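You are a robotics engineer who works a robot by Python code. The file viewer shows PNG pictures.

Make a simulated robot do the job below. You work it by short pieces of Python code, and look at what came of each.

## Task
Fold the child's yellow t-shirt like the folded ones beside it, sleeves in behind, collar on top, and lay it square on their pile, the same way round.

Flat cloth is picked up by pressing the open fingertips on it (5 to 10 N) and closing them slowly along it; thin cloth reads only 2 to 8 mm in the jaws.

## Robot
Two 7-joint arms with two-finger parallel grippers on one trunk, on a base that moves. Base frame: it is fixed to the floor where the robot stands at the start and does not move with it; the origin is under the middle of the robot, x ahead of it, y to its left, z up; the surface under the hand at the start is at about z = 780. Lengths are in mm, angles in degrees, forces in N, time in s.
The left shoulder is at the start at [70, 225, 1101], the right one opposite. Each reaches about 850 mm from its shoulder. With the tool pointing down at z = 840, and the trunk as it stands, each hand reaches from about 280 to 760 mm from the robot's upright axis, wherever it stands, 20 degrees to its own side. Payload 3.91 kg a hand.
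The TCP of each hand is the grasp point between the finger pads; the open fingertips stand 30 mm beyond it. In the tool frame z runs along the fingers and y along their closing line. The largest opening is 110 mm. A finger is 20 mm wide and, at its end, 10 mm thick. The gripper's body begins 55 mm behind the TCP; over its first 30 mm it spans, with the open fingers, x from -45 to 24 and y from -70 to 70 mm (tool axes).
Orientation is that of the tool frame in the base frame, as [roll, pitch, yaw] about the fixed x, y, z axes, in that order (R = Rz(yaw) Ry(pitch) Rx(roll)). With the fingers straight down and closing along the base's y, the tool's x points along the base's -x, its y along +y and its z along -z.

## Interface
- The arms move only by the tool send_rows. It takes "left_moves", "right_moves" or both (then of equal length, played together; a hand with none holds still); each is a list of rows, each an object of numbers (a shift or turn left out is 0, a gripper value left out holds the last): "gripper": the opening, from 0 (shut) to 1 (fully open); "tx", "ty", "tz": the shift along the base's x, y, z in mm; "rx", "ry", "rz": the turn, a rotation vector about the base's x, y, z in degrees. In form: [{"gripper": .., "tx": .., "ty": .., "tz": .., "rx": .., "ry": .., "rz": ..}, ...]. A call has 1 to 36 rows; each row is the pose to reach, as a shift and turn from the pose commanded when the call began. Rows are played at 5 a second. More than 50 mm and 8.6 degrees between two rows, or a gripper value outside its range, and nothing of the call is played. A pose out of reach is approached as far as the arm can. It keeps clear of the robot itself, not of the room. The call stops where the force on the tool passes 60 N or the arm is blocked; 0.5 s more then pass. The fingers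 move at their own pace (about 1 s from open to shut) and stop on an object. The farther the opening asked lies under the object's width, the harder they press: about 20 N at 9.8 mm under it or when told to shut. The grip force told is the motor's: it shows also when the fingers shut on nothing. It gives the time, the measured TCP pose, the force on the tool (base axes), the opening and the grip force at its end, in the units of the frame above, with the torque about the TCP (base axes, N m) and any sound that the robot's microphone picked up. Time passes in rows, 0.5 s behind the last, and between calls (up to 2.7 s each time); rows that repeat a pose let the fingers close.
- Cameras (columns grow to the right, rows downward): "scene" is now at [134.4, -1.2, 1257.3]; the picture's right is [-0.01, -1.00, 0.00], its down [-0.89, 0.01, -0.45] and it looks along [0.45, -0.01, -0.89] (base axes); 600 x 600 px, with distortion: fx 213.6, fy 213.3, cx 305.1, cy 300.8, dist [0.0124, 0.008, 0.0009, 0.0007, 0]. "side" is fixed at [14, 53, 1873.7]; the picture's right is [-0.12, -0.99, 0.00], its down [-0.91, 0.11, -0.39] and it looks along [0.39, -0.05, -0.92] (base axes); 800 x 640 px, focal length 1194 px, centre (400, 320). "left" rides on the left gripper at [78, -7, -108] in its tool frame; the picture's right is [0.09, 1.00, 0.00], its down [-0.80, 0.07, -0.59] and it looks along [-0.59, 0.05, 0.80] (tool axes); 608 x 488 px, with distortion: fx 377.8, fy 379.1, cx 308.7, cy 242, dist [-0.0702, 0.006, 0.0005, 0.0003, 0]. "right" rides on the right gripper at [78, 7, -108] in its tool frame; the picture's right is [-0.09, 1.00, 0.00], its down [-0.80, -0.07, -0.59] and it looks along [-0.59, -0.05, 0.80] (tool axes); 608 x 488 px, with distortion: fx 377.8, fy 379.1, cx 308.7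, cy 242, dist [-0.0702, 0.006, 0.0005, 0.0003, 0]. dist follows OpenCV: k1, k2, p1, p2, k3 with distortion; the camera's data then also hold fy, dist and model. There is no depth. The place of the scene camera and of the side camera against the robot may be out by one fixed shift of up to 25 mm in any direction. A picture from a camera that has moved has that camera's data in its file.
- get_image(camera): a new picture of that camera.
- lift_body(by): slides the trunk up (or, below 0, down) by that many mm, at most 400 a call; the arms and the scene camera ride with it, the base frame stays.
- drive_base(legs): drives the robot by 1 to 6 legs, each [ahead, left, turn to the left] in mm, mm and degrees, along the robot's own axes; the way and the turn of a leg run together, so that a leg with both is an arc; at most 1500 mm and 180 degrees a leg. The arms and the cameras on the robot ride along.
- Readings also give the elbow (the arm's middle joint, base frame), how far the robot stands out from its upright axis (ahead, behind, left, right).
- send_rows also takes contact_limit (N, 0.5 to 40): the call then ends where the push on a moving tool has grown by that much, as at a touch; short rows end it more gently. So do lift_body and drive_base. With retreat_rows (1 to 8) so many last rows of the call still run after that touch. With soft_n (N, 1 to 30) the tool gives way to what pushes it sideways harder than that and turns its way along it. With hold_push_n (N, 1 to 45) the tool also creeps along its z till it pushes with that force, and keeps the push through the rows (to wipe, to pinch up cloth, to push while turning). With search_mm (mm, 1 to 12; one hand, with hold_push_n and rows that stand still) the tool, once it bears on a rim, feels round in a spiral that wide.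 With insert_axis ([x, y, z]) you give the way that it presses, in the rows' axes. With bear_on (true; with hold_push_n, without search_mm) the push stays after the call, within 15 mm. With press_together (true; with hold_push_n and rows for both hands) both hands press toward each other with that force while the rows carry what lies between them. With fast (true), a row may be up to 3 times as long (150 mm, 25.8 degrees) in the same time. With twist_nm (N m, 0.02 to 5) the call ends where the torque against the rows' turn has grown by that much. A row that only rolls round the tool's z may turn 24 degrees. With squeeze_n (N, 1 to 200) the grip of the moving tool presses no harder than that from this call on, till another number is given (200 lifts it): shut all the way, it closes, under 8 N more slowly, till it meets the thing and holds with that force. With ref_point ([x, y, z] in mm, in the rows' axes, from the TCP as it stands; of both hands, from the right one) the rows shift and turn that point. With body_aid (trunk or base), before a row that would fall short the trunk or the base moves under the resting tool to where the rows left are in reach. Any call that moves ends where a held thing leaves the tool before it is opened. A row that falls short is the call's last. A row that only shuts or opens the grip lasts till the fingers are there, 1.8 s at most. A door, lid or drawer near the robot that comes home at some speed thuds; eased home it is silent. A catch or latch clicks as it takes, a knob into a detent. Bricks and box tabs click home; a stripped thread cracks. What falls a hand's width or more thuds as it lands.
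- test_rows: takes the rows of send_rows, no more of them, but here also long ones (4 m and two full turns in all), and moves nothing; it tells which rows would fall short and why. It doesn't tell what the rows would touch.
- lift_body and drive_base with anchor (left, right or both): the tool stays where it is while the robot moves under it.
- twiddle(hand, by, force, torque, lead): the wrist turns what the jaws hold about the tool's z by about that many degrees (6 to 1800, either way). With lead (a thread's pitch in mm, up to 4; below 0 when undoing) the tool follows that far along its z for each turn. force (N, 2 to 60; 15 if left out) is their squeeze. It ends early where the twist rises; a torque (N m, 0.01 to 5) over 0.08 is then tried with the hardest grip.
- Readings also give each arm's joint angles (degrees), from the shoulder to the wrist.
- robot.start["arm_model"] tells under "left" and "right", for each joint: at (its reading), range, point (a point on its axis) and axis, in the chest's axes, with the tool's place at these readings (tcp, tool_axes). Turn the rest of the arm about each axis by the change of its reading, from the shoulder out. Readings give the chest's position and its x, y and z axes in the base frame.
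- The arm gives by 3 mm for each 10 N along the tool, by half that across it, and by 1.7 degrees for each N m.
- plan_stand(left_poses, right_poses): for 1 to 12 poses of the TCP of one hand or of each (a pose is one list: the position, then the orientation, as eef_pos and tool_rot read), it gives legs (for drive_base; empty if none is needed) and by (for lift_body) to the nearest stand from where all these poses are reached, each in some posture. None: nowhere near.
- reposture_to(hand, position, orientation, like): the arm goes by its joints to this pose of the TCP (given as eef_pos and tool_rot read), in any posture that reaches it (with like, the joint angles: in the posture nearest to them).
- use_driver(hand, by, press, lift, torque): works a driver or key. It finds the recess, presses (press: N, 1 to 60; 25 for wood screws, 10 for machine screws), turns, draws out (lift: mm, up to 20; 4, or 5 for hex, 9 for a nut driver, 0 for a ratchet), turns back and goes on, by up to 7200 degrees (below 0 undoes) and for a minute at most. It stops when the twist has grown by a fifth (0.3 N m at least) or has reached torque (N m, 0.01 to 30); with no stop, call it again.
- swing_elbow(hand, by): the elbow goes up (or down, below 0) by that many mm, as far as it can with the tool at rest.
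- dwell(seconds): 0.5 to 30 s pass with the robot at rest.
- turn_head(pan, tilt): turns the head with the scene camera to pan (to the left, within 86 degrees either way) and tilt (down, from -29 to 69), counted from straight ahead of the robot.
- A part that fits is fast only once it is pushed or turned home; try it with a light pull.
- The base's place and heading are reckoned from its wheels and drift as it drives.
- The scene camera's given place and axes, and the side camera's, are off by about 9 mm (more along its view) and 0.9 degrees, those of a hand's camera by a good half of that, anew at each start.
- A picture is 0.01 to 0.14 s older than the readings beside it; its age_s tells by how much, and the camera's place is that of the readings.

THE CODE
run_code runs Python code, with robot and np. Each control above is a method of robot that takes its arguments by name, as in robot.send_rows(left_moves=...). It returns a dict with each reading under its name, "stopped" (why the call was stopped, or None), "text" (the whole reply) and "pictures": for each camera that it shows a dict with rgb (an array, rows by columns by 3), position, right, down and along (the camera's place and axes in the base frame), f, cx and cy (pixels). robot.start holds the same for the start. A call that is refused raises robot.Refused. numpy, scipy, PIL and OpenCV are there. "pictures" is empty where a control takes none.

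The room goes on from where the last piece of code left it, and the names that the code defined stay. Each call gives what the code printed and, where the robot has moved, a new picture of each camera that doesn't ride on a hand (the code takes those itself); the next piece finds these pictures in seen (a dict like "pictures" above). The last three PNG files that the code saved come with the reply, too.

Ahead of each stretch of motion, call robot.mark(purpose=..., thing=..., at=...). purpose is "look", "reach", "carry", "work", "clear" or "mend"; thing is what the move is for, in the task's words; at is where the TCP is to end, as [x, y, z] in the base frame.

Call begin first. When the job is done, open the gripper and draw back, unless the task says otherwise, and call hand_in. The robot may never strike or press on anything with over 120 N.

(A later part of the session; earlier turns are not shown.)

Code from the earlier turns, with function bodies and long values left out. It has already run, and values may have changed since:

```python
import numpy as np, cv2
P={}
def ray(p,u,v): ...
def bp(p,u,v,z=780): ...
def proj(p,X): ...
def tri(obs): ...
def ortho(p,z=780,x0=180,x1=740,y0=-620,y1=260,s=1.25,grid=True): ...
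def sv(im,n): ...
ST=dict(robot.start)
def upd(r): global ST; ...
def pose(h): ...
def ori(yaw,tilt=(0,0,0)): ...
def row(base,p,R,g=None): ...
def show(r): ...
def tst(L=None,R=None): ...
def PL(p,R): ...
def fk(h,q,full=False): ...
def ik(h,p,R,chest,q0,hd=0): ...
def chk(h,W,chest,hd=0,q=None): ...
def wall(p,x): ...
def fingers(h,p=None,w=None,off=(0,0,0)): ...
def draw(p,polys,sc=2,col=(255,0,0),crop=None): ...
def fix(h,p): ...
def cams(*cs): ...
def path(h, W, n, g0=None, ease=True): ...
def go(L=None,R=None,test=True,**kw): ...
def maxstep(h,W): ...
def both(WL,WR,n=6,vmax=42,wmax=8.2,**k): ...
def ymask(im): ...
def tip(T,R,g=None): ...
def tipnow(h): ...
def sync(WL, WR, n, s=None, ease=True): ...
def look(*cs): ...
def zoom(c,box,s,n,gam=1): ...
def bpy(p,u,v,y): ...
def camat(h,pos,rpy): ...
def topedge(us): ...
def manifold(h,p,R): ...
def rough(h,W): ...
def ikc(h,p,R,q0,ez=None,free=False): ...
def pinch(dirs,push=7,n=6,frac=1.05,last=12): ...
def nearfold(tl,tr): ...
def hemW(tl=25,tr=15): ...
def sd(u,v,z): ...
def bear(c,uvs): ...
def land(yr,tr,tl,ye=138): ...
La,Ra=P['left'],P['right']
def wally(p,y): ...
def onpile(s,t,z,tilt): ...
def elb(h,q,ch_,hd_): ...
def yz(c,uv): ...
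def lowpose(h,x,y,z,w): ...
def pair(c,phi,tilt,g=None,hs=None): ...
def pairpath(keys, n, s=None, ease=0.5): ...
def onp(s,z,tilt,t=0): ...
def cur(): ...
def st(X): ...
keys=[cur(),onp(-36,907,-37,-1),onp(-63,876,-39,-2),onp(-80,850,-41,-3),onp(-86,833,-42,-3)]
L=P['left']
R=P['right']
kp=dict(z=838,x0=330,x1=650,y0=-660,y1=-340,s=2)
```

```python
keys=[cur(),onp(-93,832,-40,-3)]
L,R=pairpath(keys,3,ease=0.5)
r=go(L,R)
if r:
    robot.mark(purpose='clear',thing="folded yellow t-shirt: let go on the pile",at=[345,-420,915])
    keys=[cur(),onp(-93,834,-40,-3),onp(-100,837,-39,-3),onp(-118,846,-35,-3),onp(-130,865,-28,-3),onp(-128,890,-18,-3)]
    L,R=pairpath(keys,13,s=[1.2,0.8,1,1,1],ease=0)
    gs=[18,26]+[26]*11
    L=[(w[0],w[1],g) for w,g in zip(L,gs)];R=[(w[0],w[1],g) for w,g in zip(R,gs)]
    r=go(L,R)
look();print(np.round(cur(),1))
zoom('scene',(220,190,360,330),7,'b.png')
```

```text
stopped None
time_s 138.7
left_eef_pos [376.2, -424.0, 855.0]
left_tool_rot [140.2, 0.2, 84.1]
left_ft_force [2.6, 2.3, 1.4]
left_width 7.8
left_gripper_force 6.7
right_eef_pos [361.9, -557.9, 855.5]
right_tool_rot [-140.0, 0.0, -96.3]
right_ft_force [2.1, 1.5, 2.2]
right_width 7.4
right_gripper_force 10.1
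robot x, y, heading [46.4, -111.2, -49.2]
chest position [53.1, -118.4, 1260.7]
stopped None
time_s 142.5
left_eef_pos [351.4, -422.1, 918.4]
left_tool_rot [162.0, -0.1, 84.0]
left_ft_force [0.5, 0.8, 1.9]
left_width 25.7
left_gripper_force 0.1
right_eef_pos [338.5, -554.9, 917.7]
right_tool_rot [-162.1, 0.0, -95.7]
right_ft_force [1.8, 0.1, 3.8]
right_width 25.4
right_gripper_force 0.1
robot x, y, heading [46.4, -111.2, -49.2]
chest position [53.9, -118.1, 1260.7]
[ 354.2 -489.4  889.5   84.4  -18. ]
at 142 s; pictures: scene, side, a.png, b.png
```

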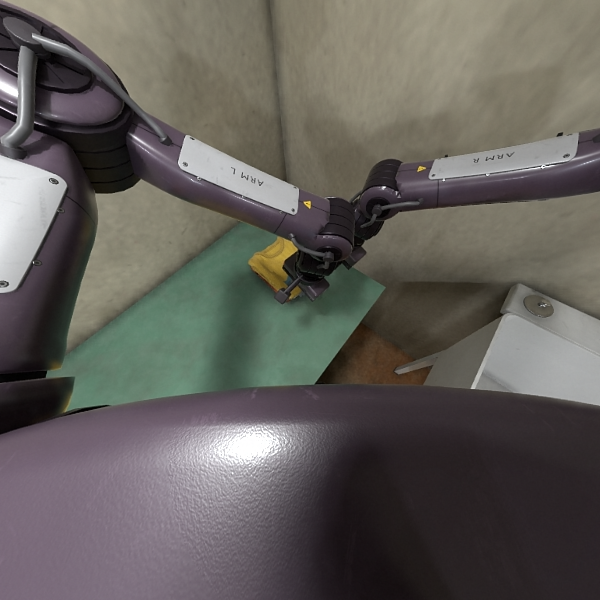

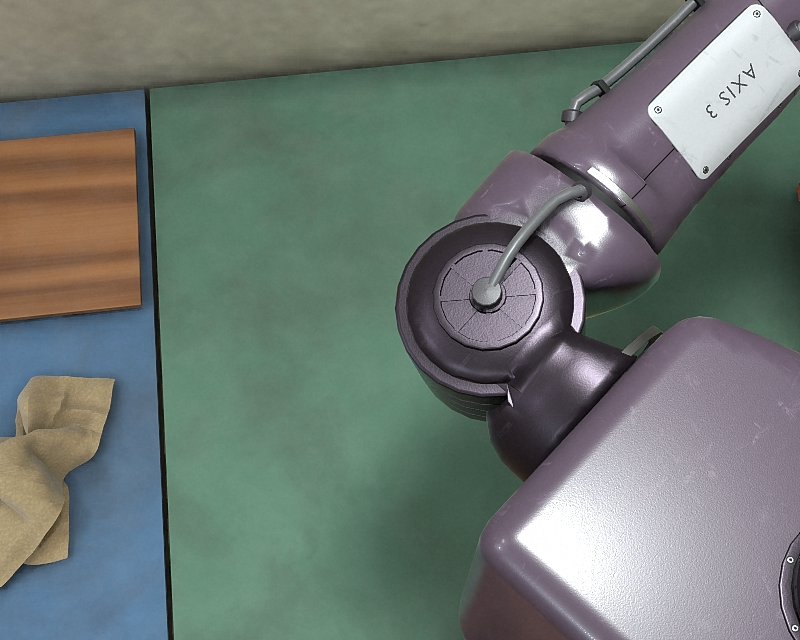

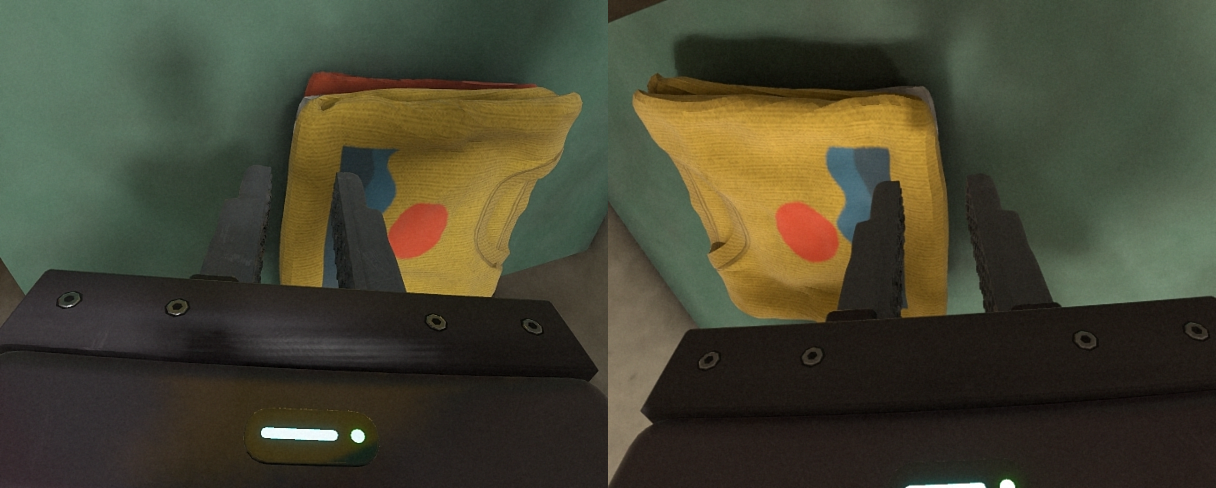

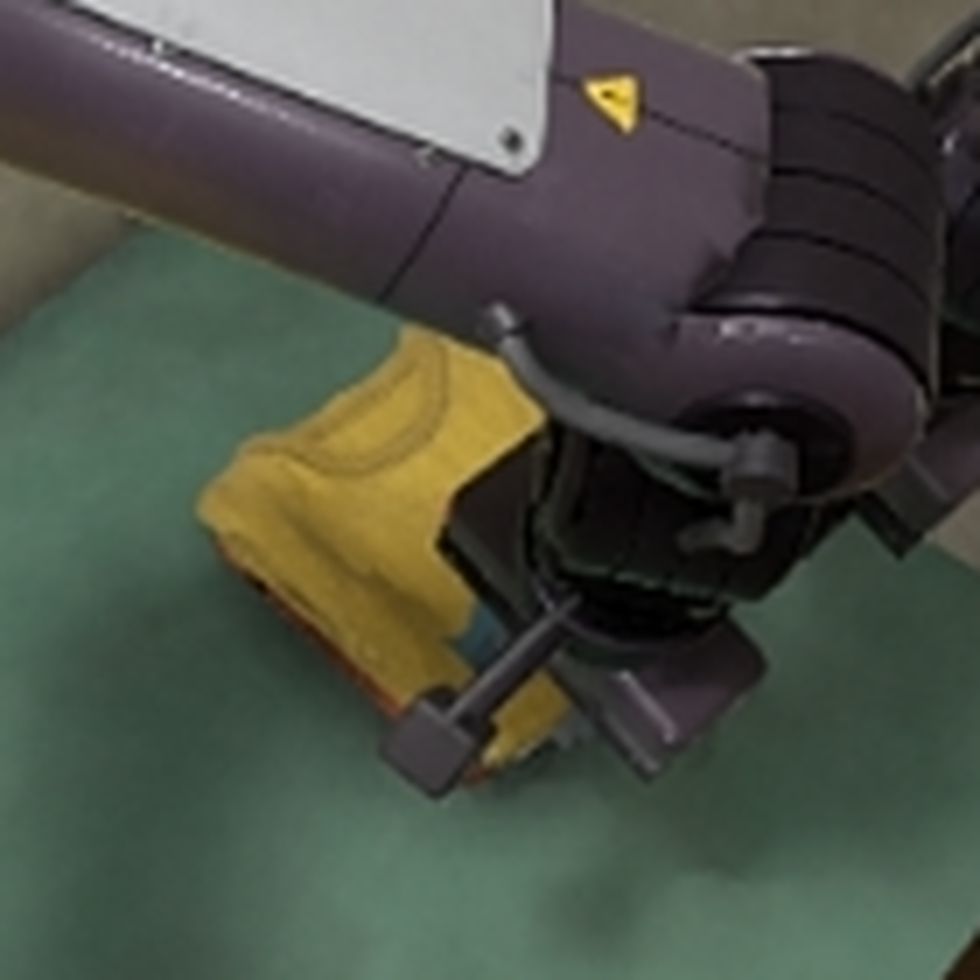

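```python
L=P['left'];R=P['right']
zoom('left',(260,50,600,310),3.2,'b.png',0.75);zoom('right',(10,50,360,330),3.2,'c.png',0.75)
print('sun',st(tri([(L,417,230),(R,199,232)])),'neck',st(tri([(L,478,238),(R,139,232)])),'tipL',st(tri([(L,533,170),(R,101,254)])),'tipR',st(tri([(L,503,262),(R,75,164)])))
for z in(830,840,850):print(z,'shL',st(bp(L,580,96,z)),'shR',st(bp(R,27,94,z)))
print('fold',st(bp(L,291,150,825)),st(bp(L,280,260,825)),st(bp(R,331,150,825)),st(bp(R,340,260,825)))
print('sides',st(bp(L,340,93,830)),st(bp(L,450,90,830)),st(bp(R,290,96,830)),st(bp(R,150,85,825)))
kp=dict(z=840,x0=330,x1=650,y0=-660,y1=-340,s=2)
o=[ortho(c,**kp) for c in(L,R)]
pile=np.array([(575,-424),(580,-450),(594,-462),(579,-510),(584,-560),(570,-572),(557,-599),(371,-578),(374,-491),(389,-408)])
for im in o:cv2.polylines(im,[np.stack([(-340-pile[:,1])*2,(650-pile[:,0])*2],1).astype(np.int32)],True,(255,255,255),1)
sv(np.hstack(o),'a.png')
```

```text
sun [-18.8  -4.6 841.3] neck [ 24.3  -7.3 854.7] tipL [ 85.7  32.1 837.3] tipR [ 79.  -49.6 840.9]
830 shL [ 97.5  89.3 830. ] shR [105.3 -98.3 830. ]
840 shL [ 83.5  92.  840. ] shR [  90.7 -100.9  840. ]
850 shL [ 69.4  94.7 850. ] shR [  76.2 -103.5  850. ]
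fold [-112.3   53.2  825. ] [-115.2  -28.7  825. ] [-111.7  -61.9  825. ] [-113.9   17.6  825. ]
sides [-88.3  87.1 830. ] [-17.   89.9 830. ] [-92.5 -93.2 830. ] [ -0.3 -99.3 825. ]
at 142 s; pictures: b.png, c.png, a.png
```

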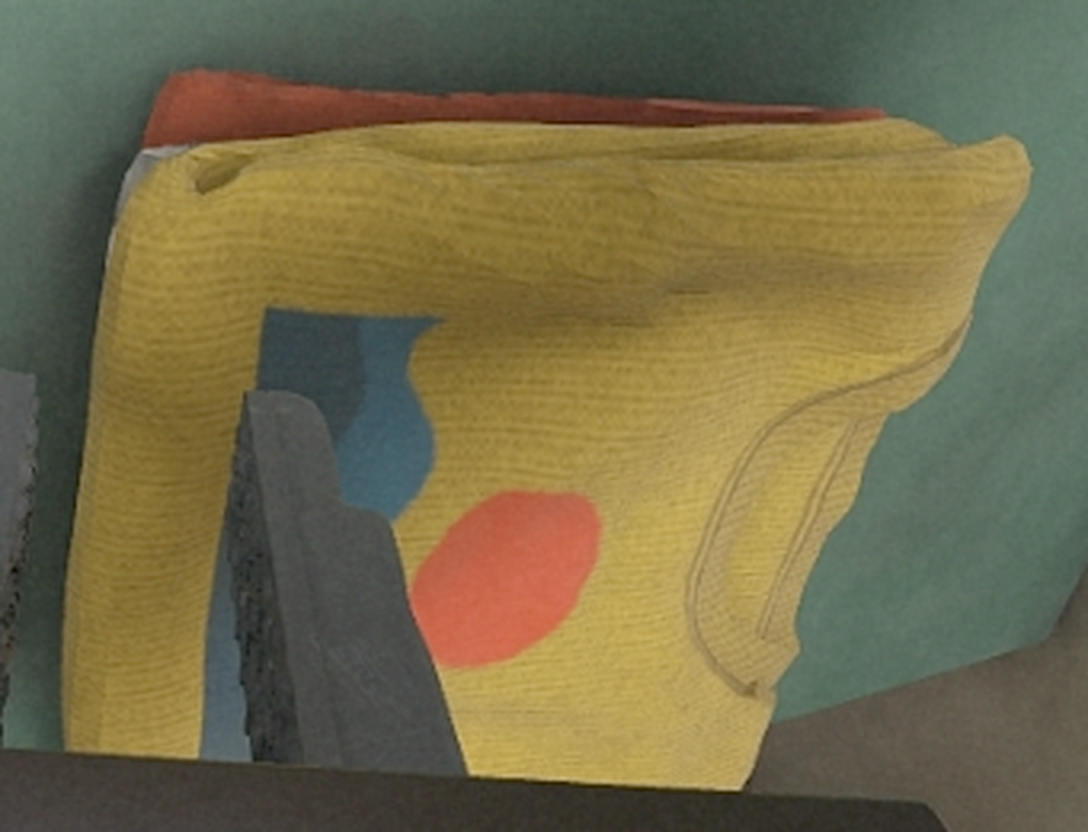

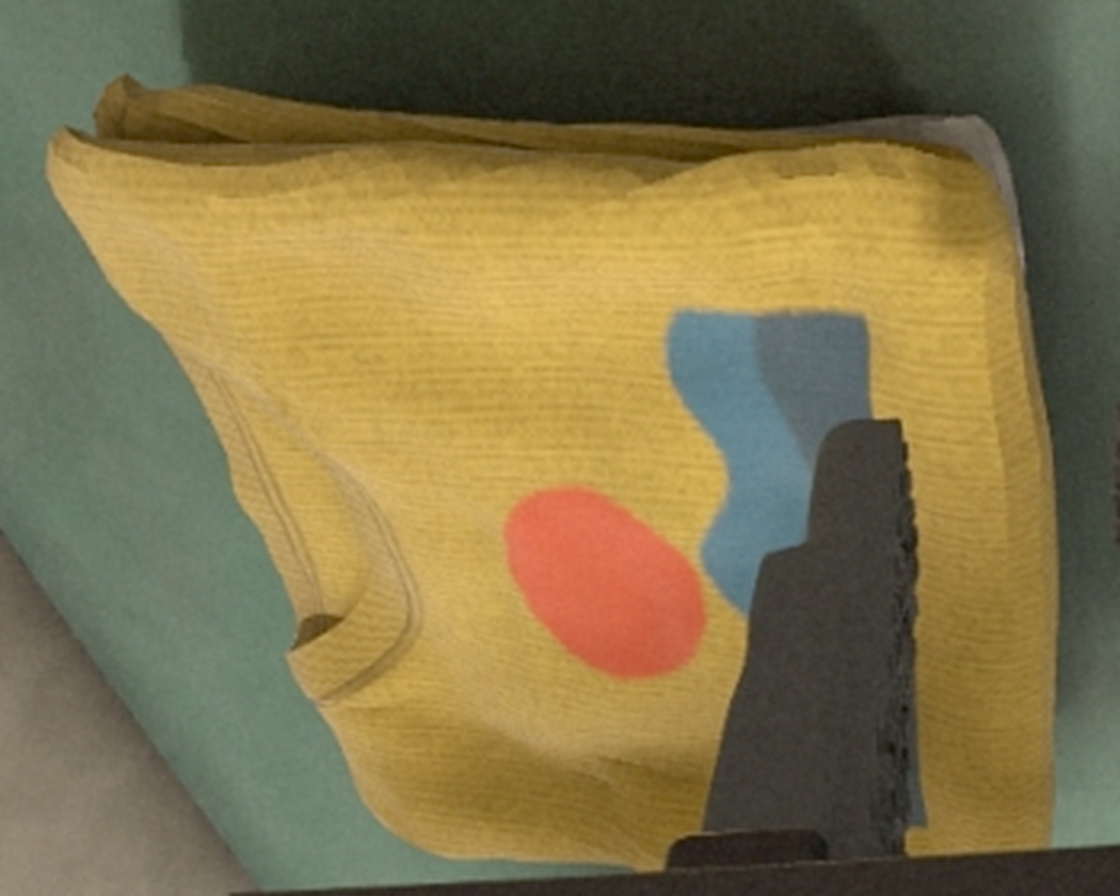

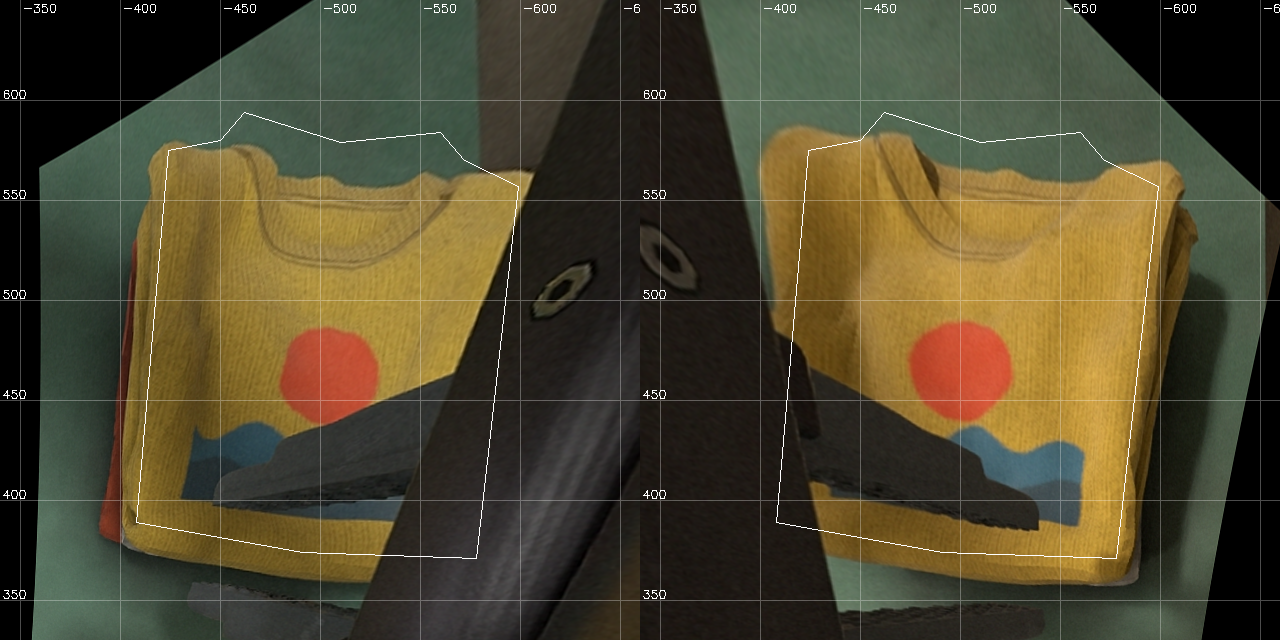

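```python
robot.mark(purpose='clear',thing="hands away from the folded yellow t-shirt",at=[540,-420,1030])
L,R=both([tip((420,-420,960),ori(-96,(0,-10,0)),70),tip((540,-420,1000),ori(-96),110)],[tip((335,-585,950),ori(84,(0,-10,0)),70),tip((310,-600,1000),ori(84,(0,-5,0)),110)],n=9)
r=go(L,R);look();print(ST['right_elbow'])
zoom('scene',(220,190,360,330),7,'b.png');sv(ortho(P['left'],z=835,x0=330,x1=650,y0=-660,y1=-340,s=3),'c.png')
```

```text
stopped None
time_s 145.4
left_eef_pos [539.4, -420.9, 1029.6]
left_tool_rot [-180.0, 0.2, 83.9]
left_ft_force [1.9, 2.6, 1.9]
left_width 109.6
left_gripper_force 0.1
right_eef_pos [306.8, -601.0, 1030.2]
right_tool_rot [-175.0, 0.6, -95.8]
right_ft_force [1.1, -0.5, 2.6]
right_width 109.6
right_gripper_force 0.1
robot x, y, heading [46.4, -111.2, -49.2]
chest position [54.8, -118.0, 1260.5]
[-4.0, -589.0, 1358.0]
at 145 s; pictures: scene, side, a.png, b.png, c.png
```

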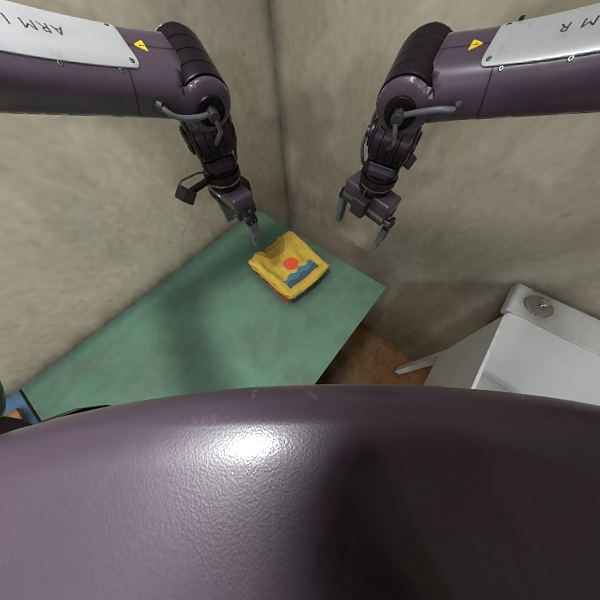

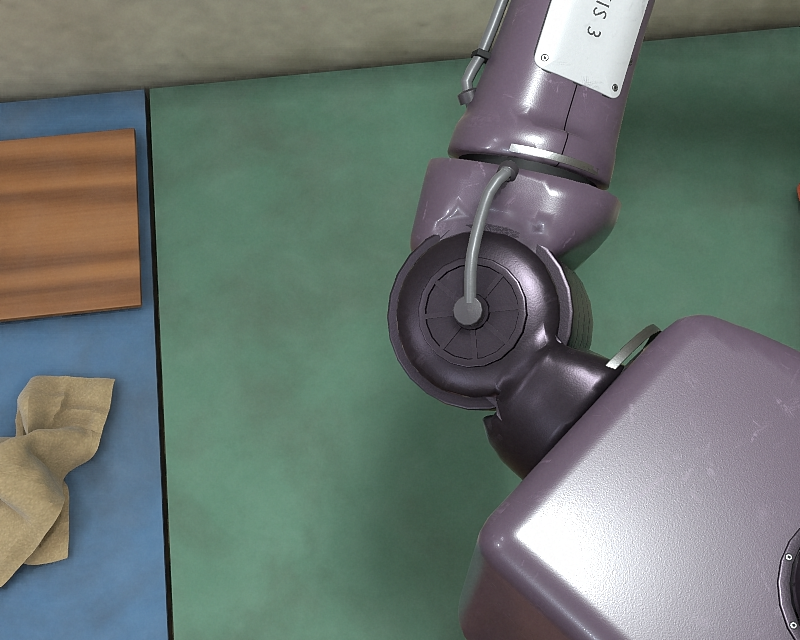

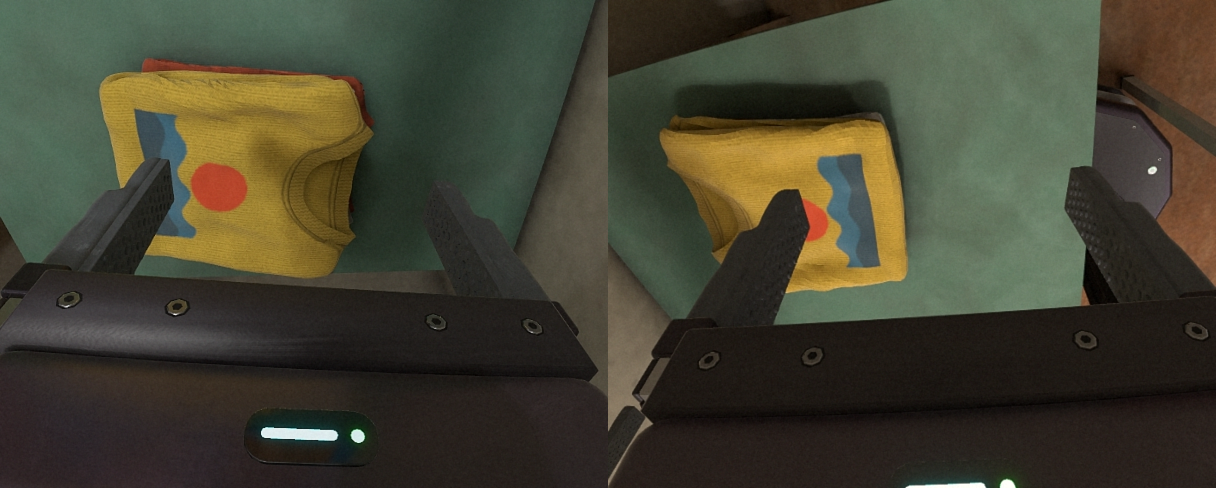

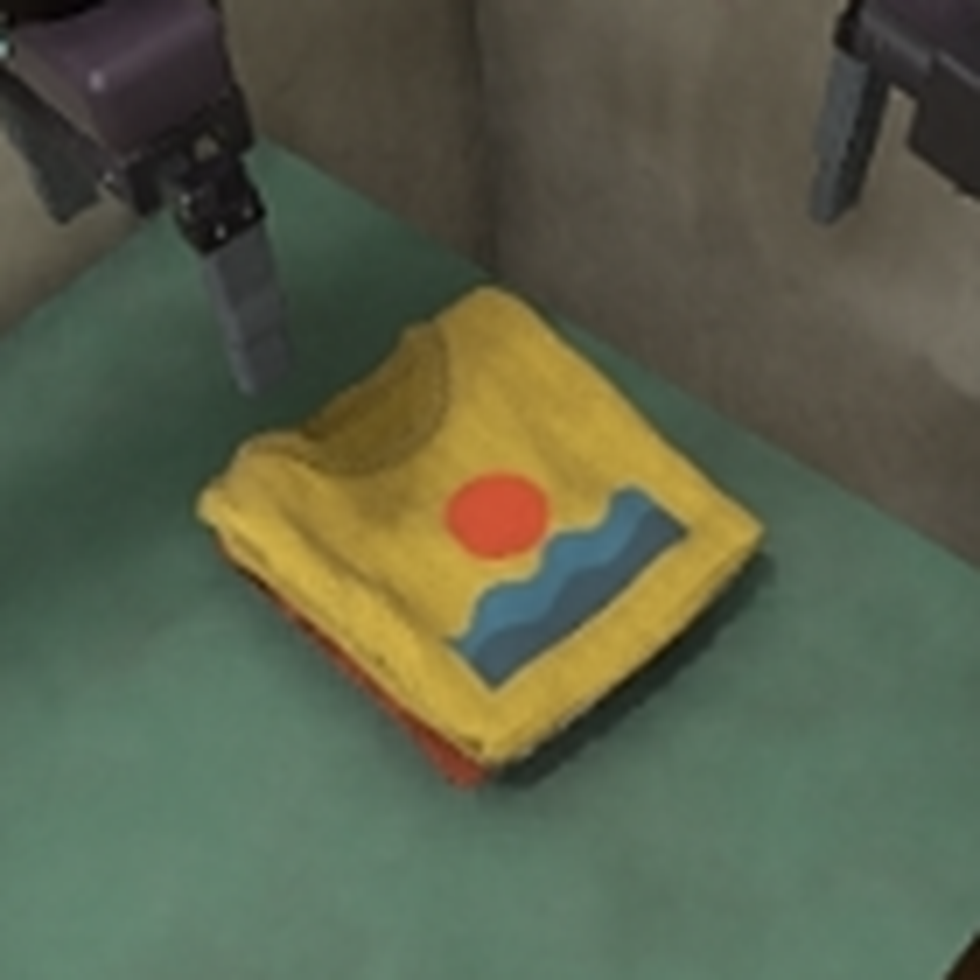

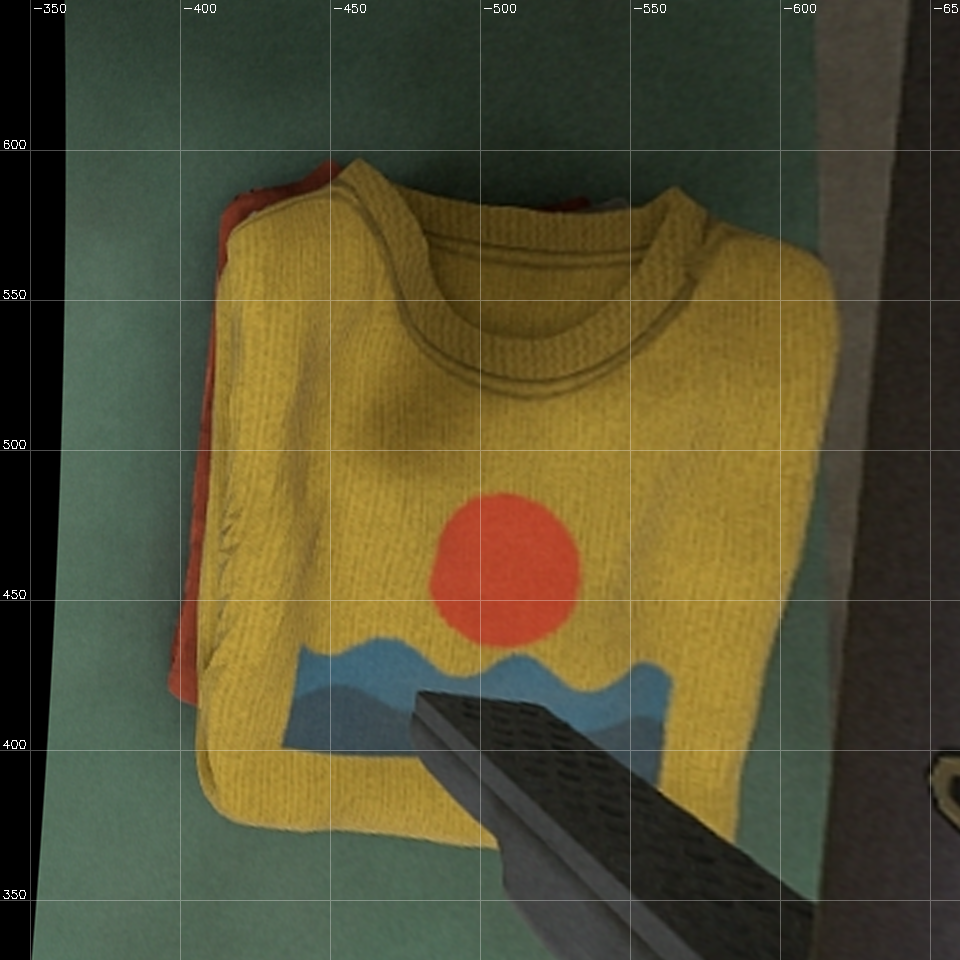

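```python
L3=P['left'];R3=P['right']
print('shR',st(tri([(R,27,94),(R3,53,135)])),st(tri([(R3,53,137),(L3,333,268)])))
print('shL',st(tri([(L,580,96),(L3,350,84)])))
print('tipL',st(tri([(L3,373,133),(R3,103,251)])),'sun',st(tri([(L3,219,187),(R,199,232)])))
print('print corners',st(tri([(L3,135,109),(R3,270,267)])),st(tri([(L3,196,236),(R3,210,157)])),st(tri([(L3,176,115),(R3,241,268)])))
print('red corner now',bp(L3,145,60,795),'before',bp(Ra if False else camat('right',[404.3,-282.2,1038.7],[179.9,-0.1,168.1]),191,110,795))
print('white near-right now',bp(R3,272,114,812))
zoom('left',(80,40,400,290),3.4,'a.png',0.75);zoom('right',(40,90,320,310),3.8,'b.png',0.75)
```

```text
Traceback (most recent call last):
  File "code81", line 3, in <module>
    print('shR',st(tri([(R,27,94),(R3,53,135)])),st(tri([(R3,53,137),(L3,333,268)])))
                   ~~~^^^^^^^^^^^^^^^^^^^^^^^^^
  File "code2", line 20, in tri
    o,r=ray(p,u,v);M=np.eye(3)-np.outer(r,r);A+=M;b+=M@o
        ~~~^^^^^^^
  File "code2", line 3, in ray
    K=np.array([[p['f'],0,p['cx']],[0,p.get('fy',p['f']),p['cy']],[0,0,1]])
                 ~^^^^^
TypeError: list indices must be integers or slices, not str
at 145 s; pictures: none, as the robot has not moved
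```

```python
Lo=camat('left',[351.4,-422.1,918.4],[162.0,-0.1,84.0]);Ro=camat('right',[338.5,-554.9,917.7],[-162.1,0.0,-95.7])
L3=P['left'];R3=P['right']
print('shR',st(tri([(Ro,27,94),(R3,53,135)])),st(tri([(R3,53,137),(L3,333,268)])),st(tri([(Ro,27,94),(L3,333,268)])))
print('shL',st(tri([(Lo,580,96),(L3,350,84)])))
print('tipL',st(tri([(L3,373,133),(R3,103,251)])),'sun',st(tri([(L3,219,187),(Ro,199,232)])))
print('print corners',st(tri([(L3,135,109),(R3,270,267)])),st(tri([(L3,196,236),(R3,210,157)])),st(tri([(L3,176,115),(R3,241,268)])))
print('red corner now',bp(L3,145,60,795),'before',bp(camat('right',[404.3,-282.2,1038.7],[179.9,-0.1,168.1]),191,110,795))
print('white near-right now',bp(R3,272,114,812))
zoom('left',(80,40,400,290),3.4,'a.png',0.75);zoom('right',(40,90,320,310),3.8,'b.png',0.75)
```

```text
shR [  90.4 -100.4  841.8] [ 96.2 -95.4 836.9] [ 97.4 -99.  834.7]
shL [ 85.7  91.6 837.9]
tipL [115.   47.6 822.8] sun [-18.1  -5.4 842.5]
print corners [-83.3  58.7 839.6] [-46.3 -66.4 835.5] [-51.1  57.3 841.4]
red corner now [ 403.4 -404.3  795. ] before [ 396.7 -401.7  795. ]
white near-right now [ 369.2 -581.6  812. ]
at 145 s; pictures: a.png, b.png
```

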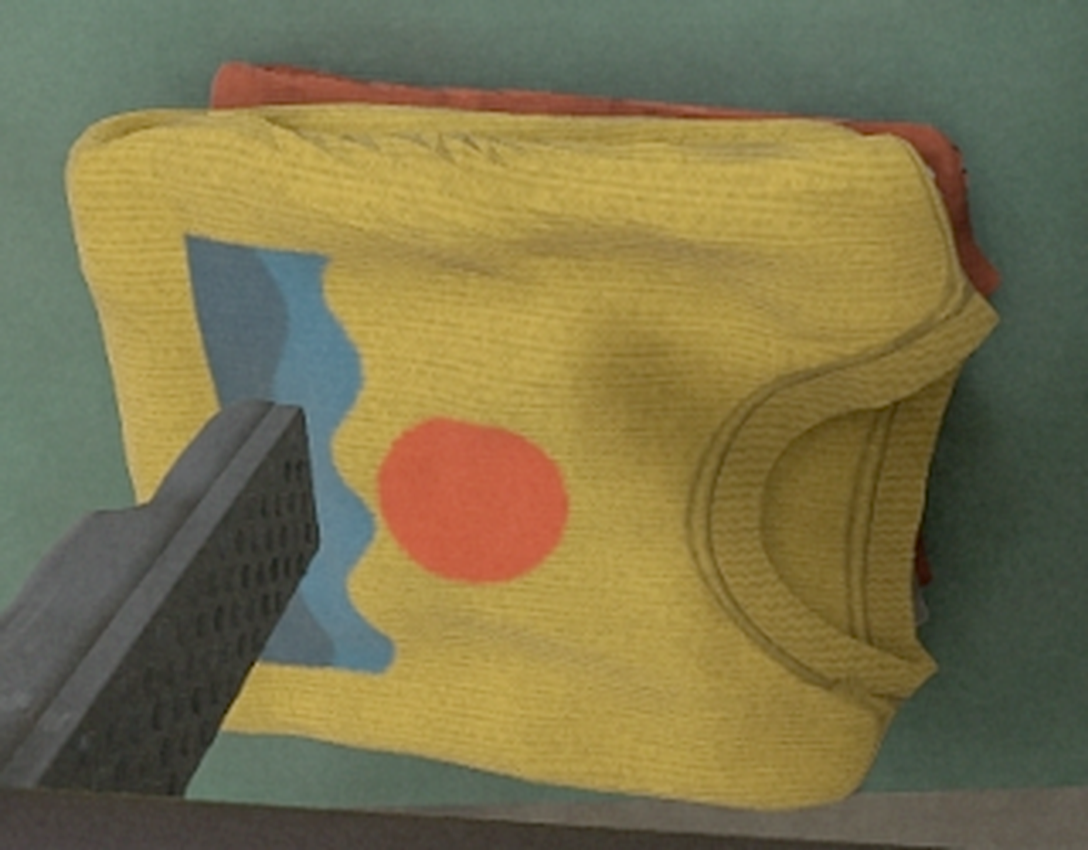

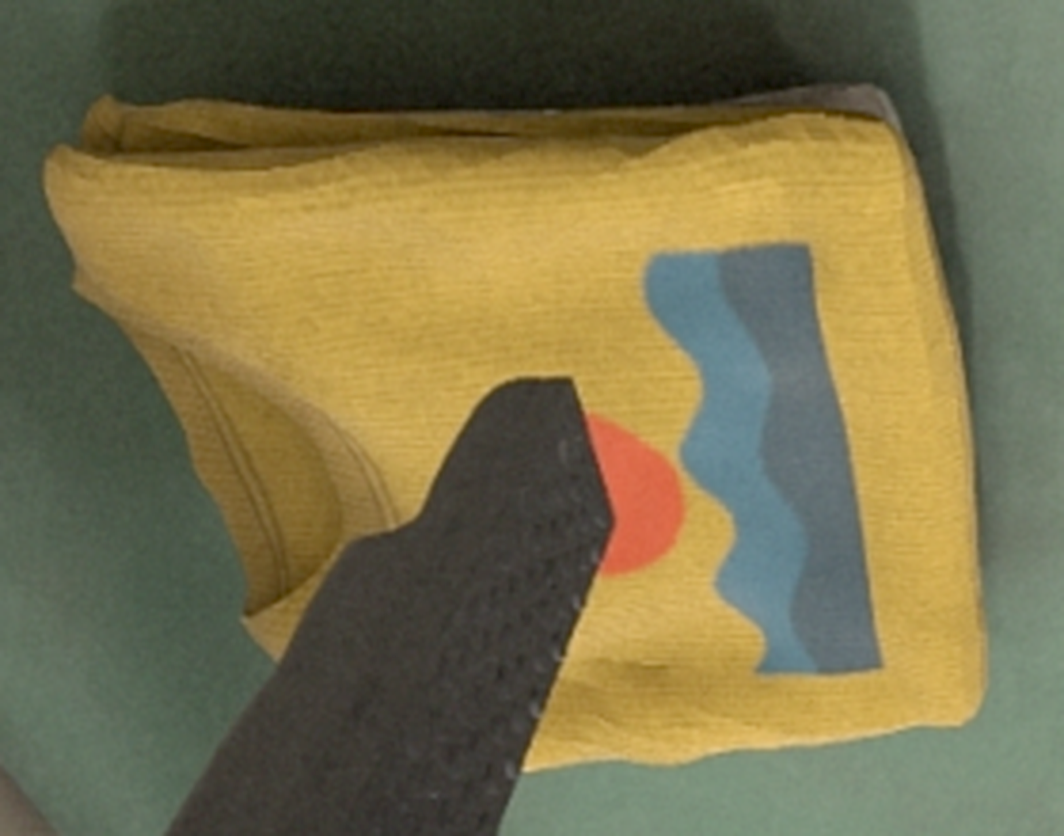

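Request:
hand_in()

```text
Handed in.
```

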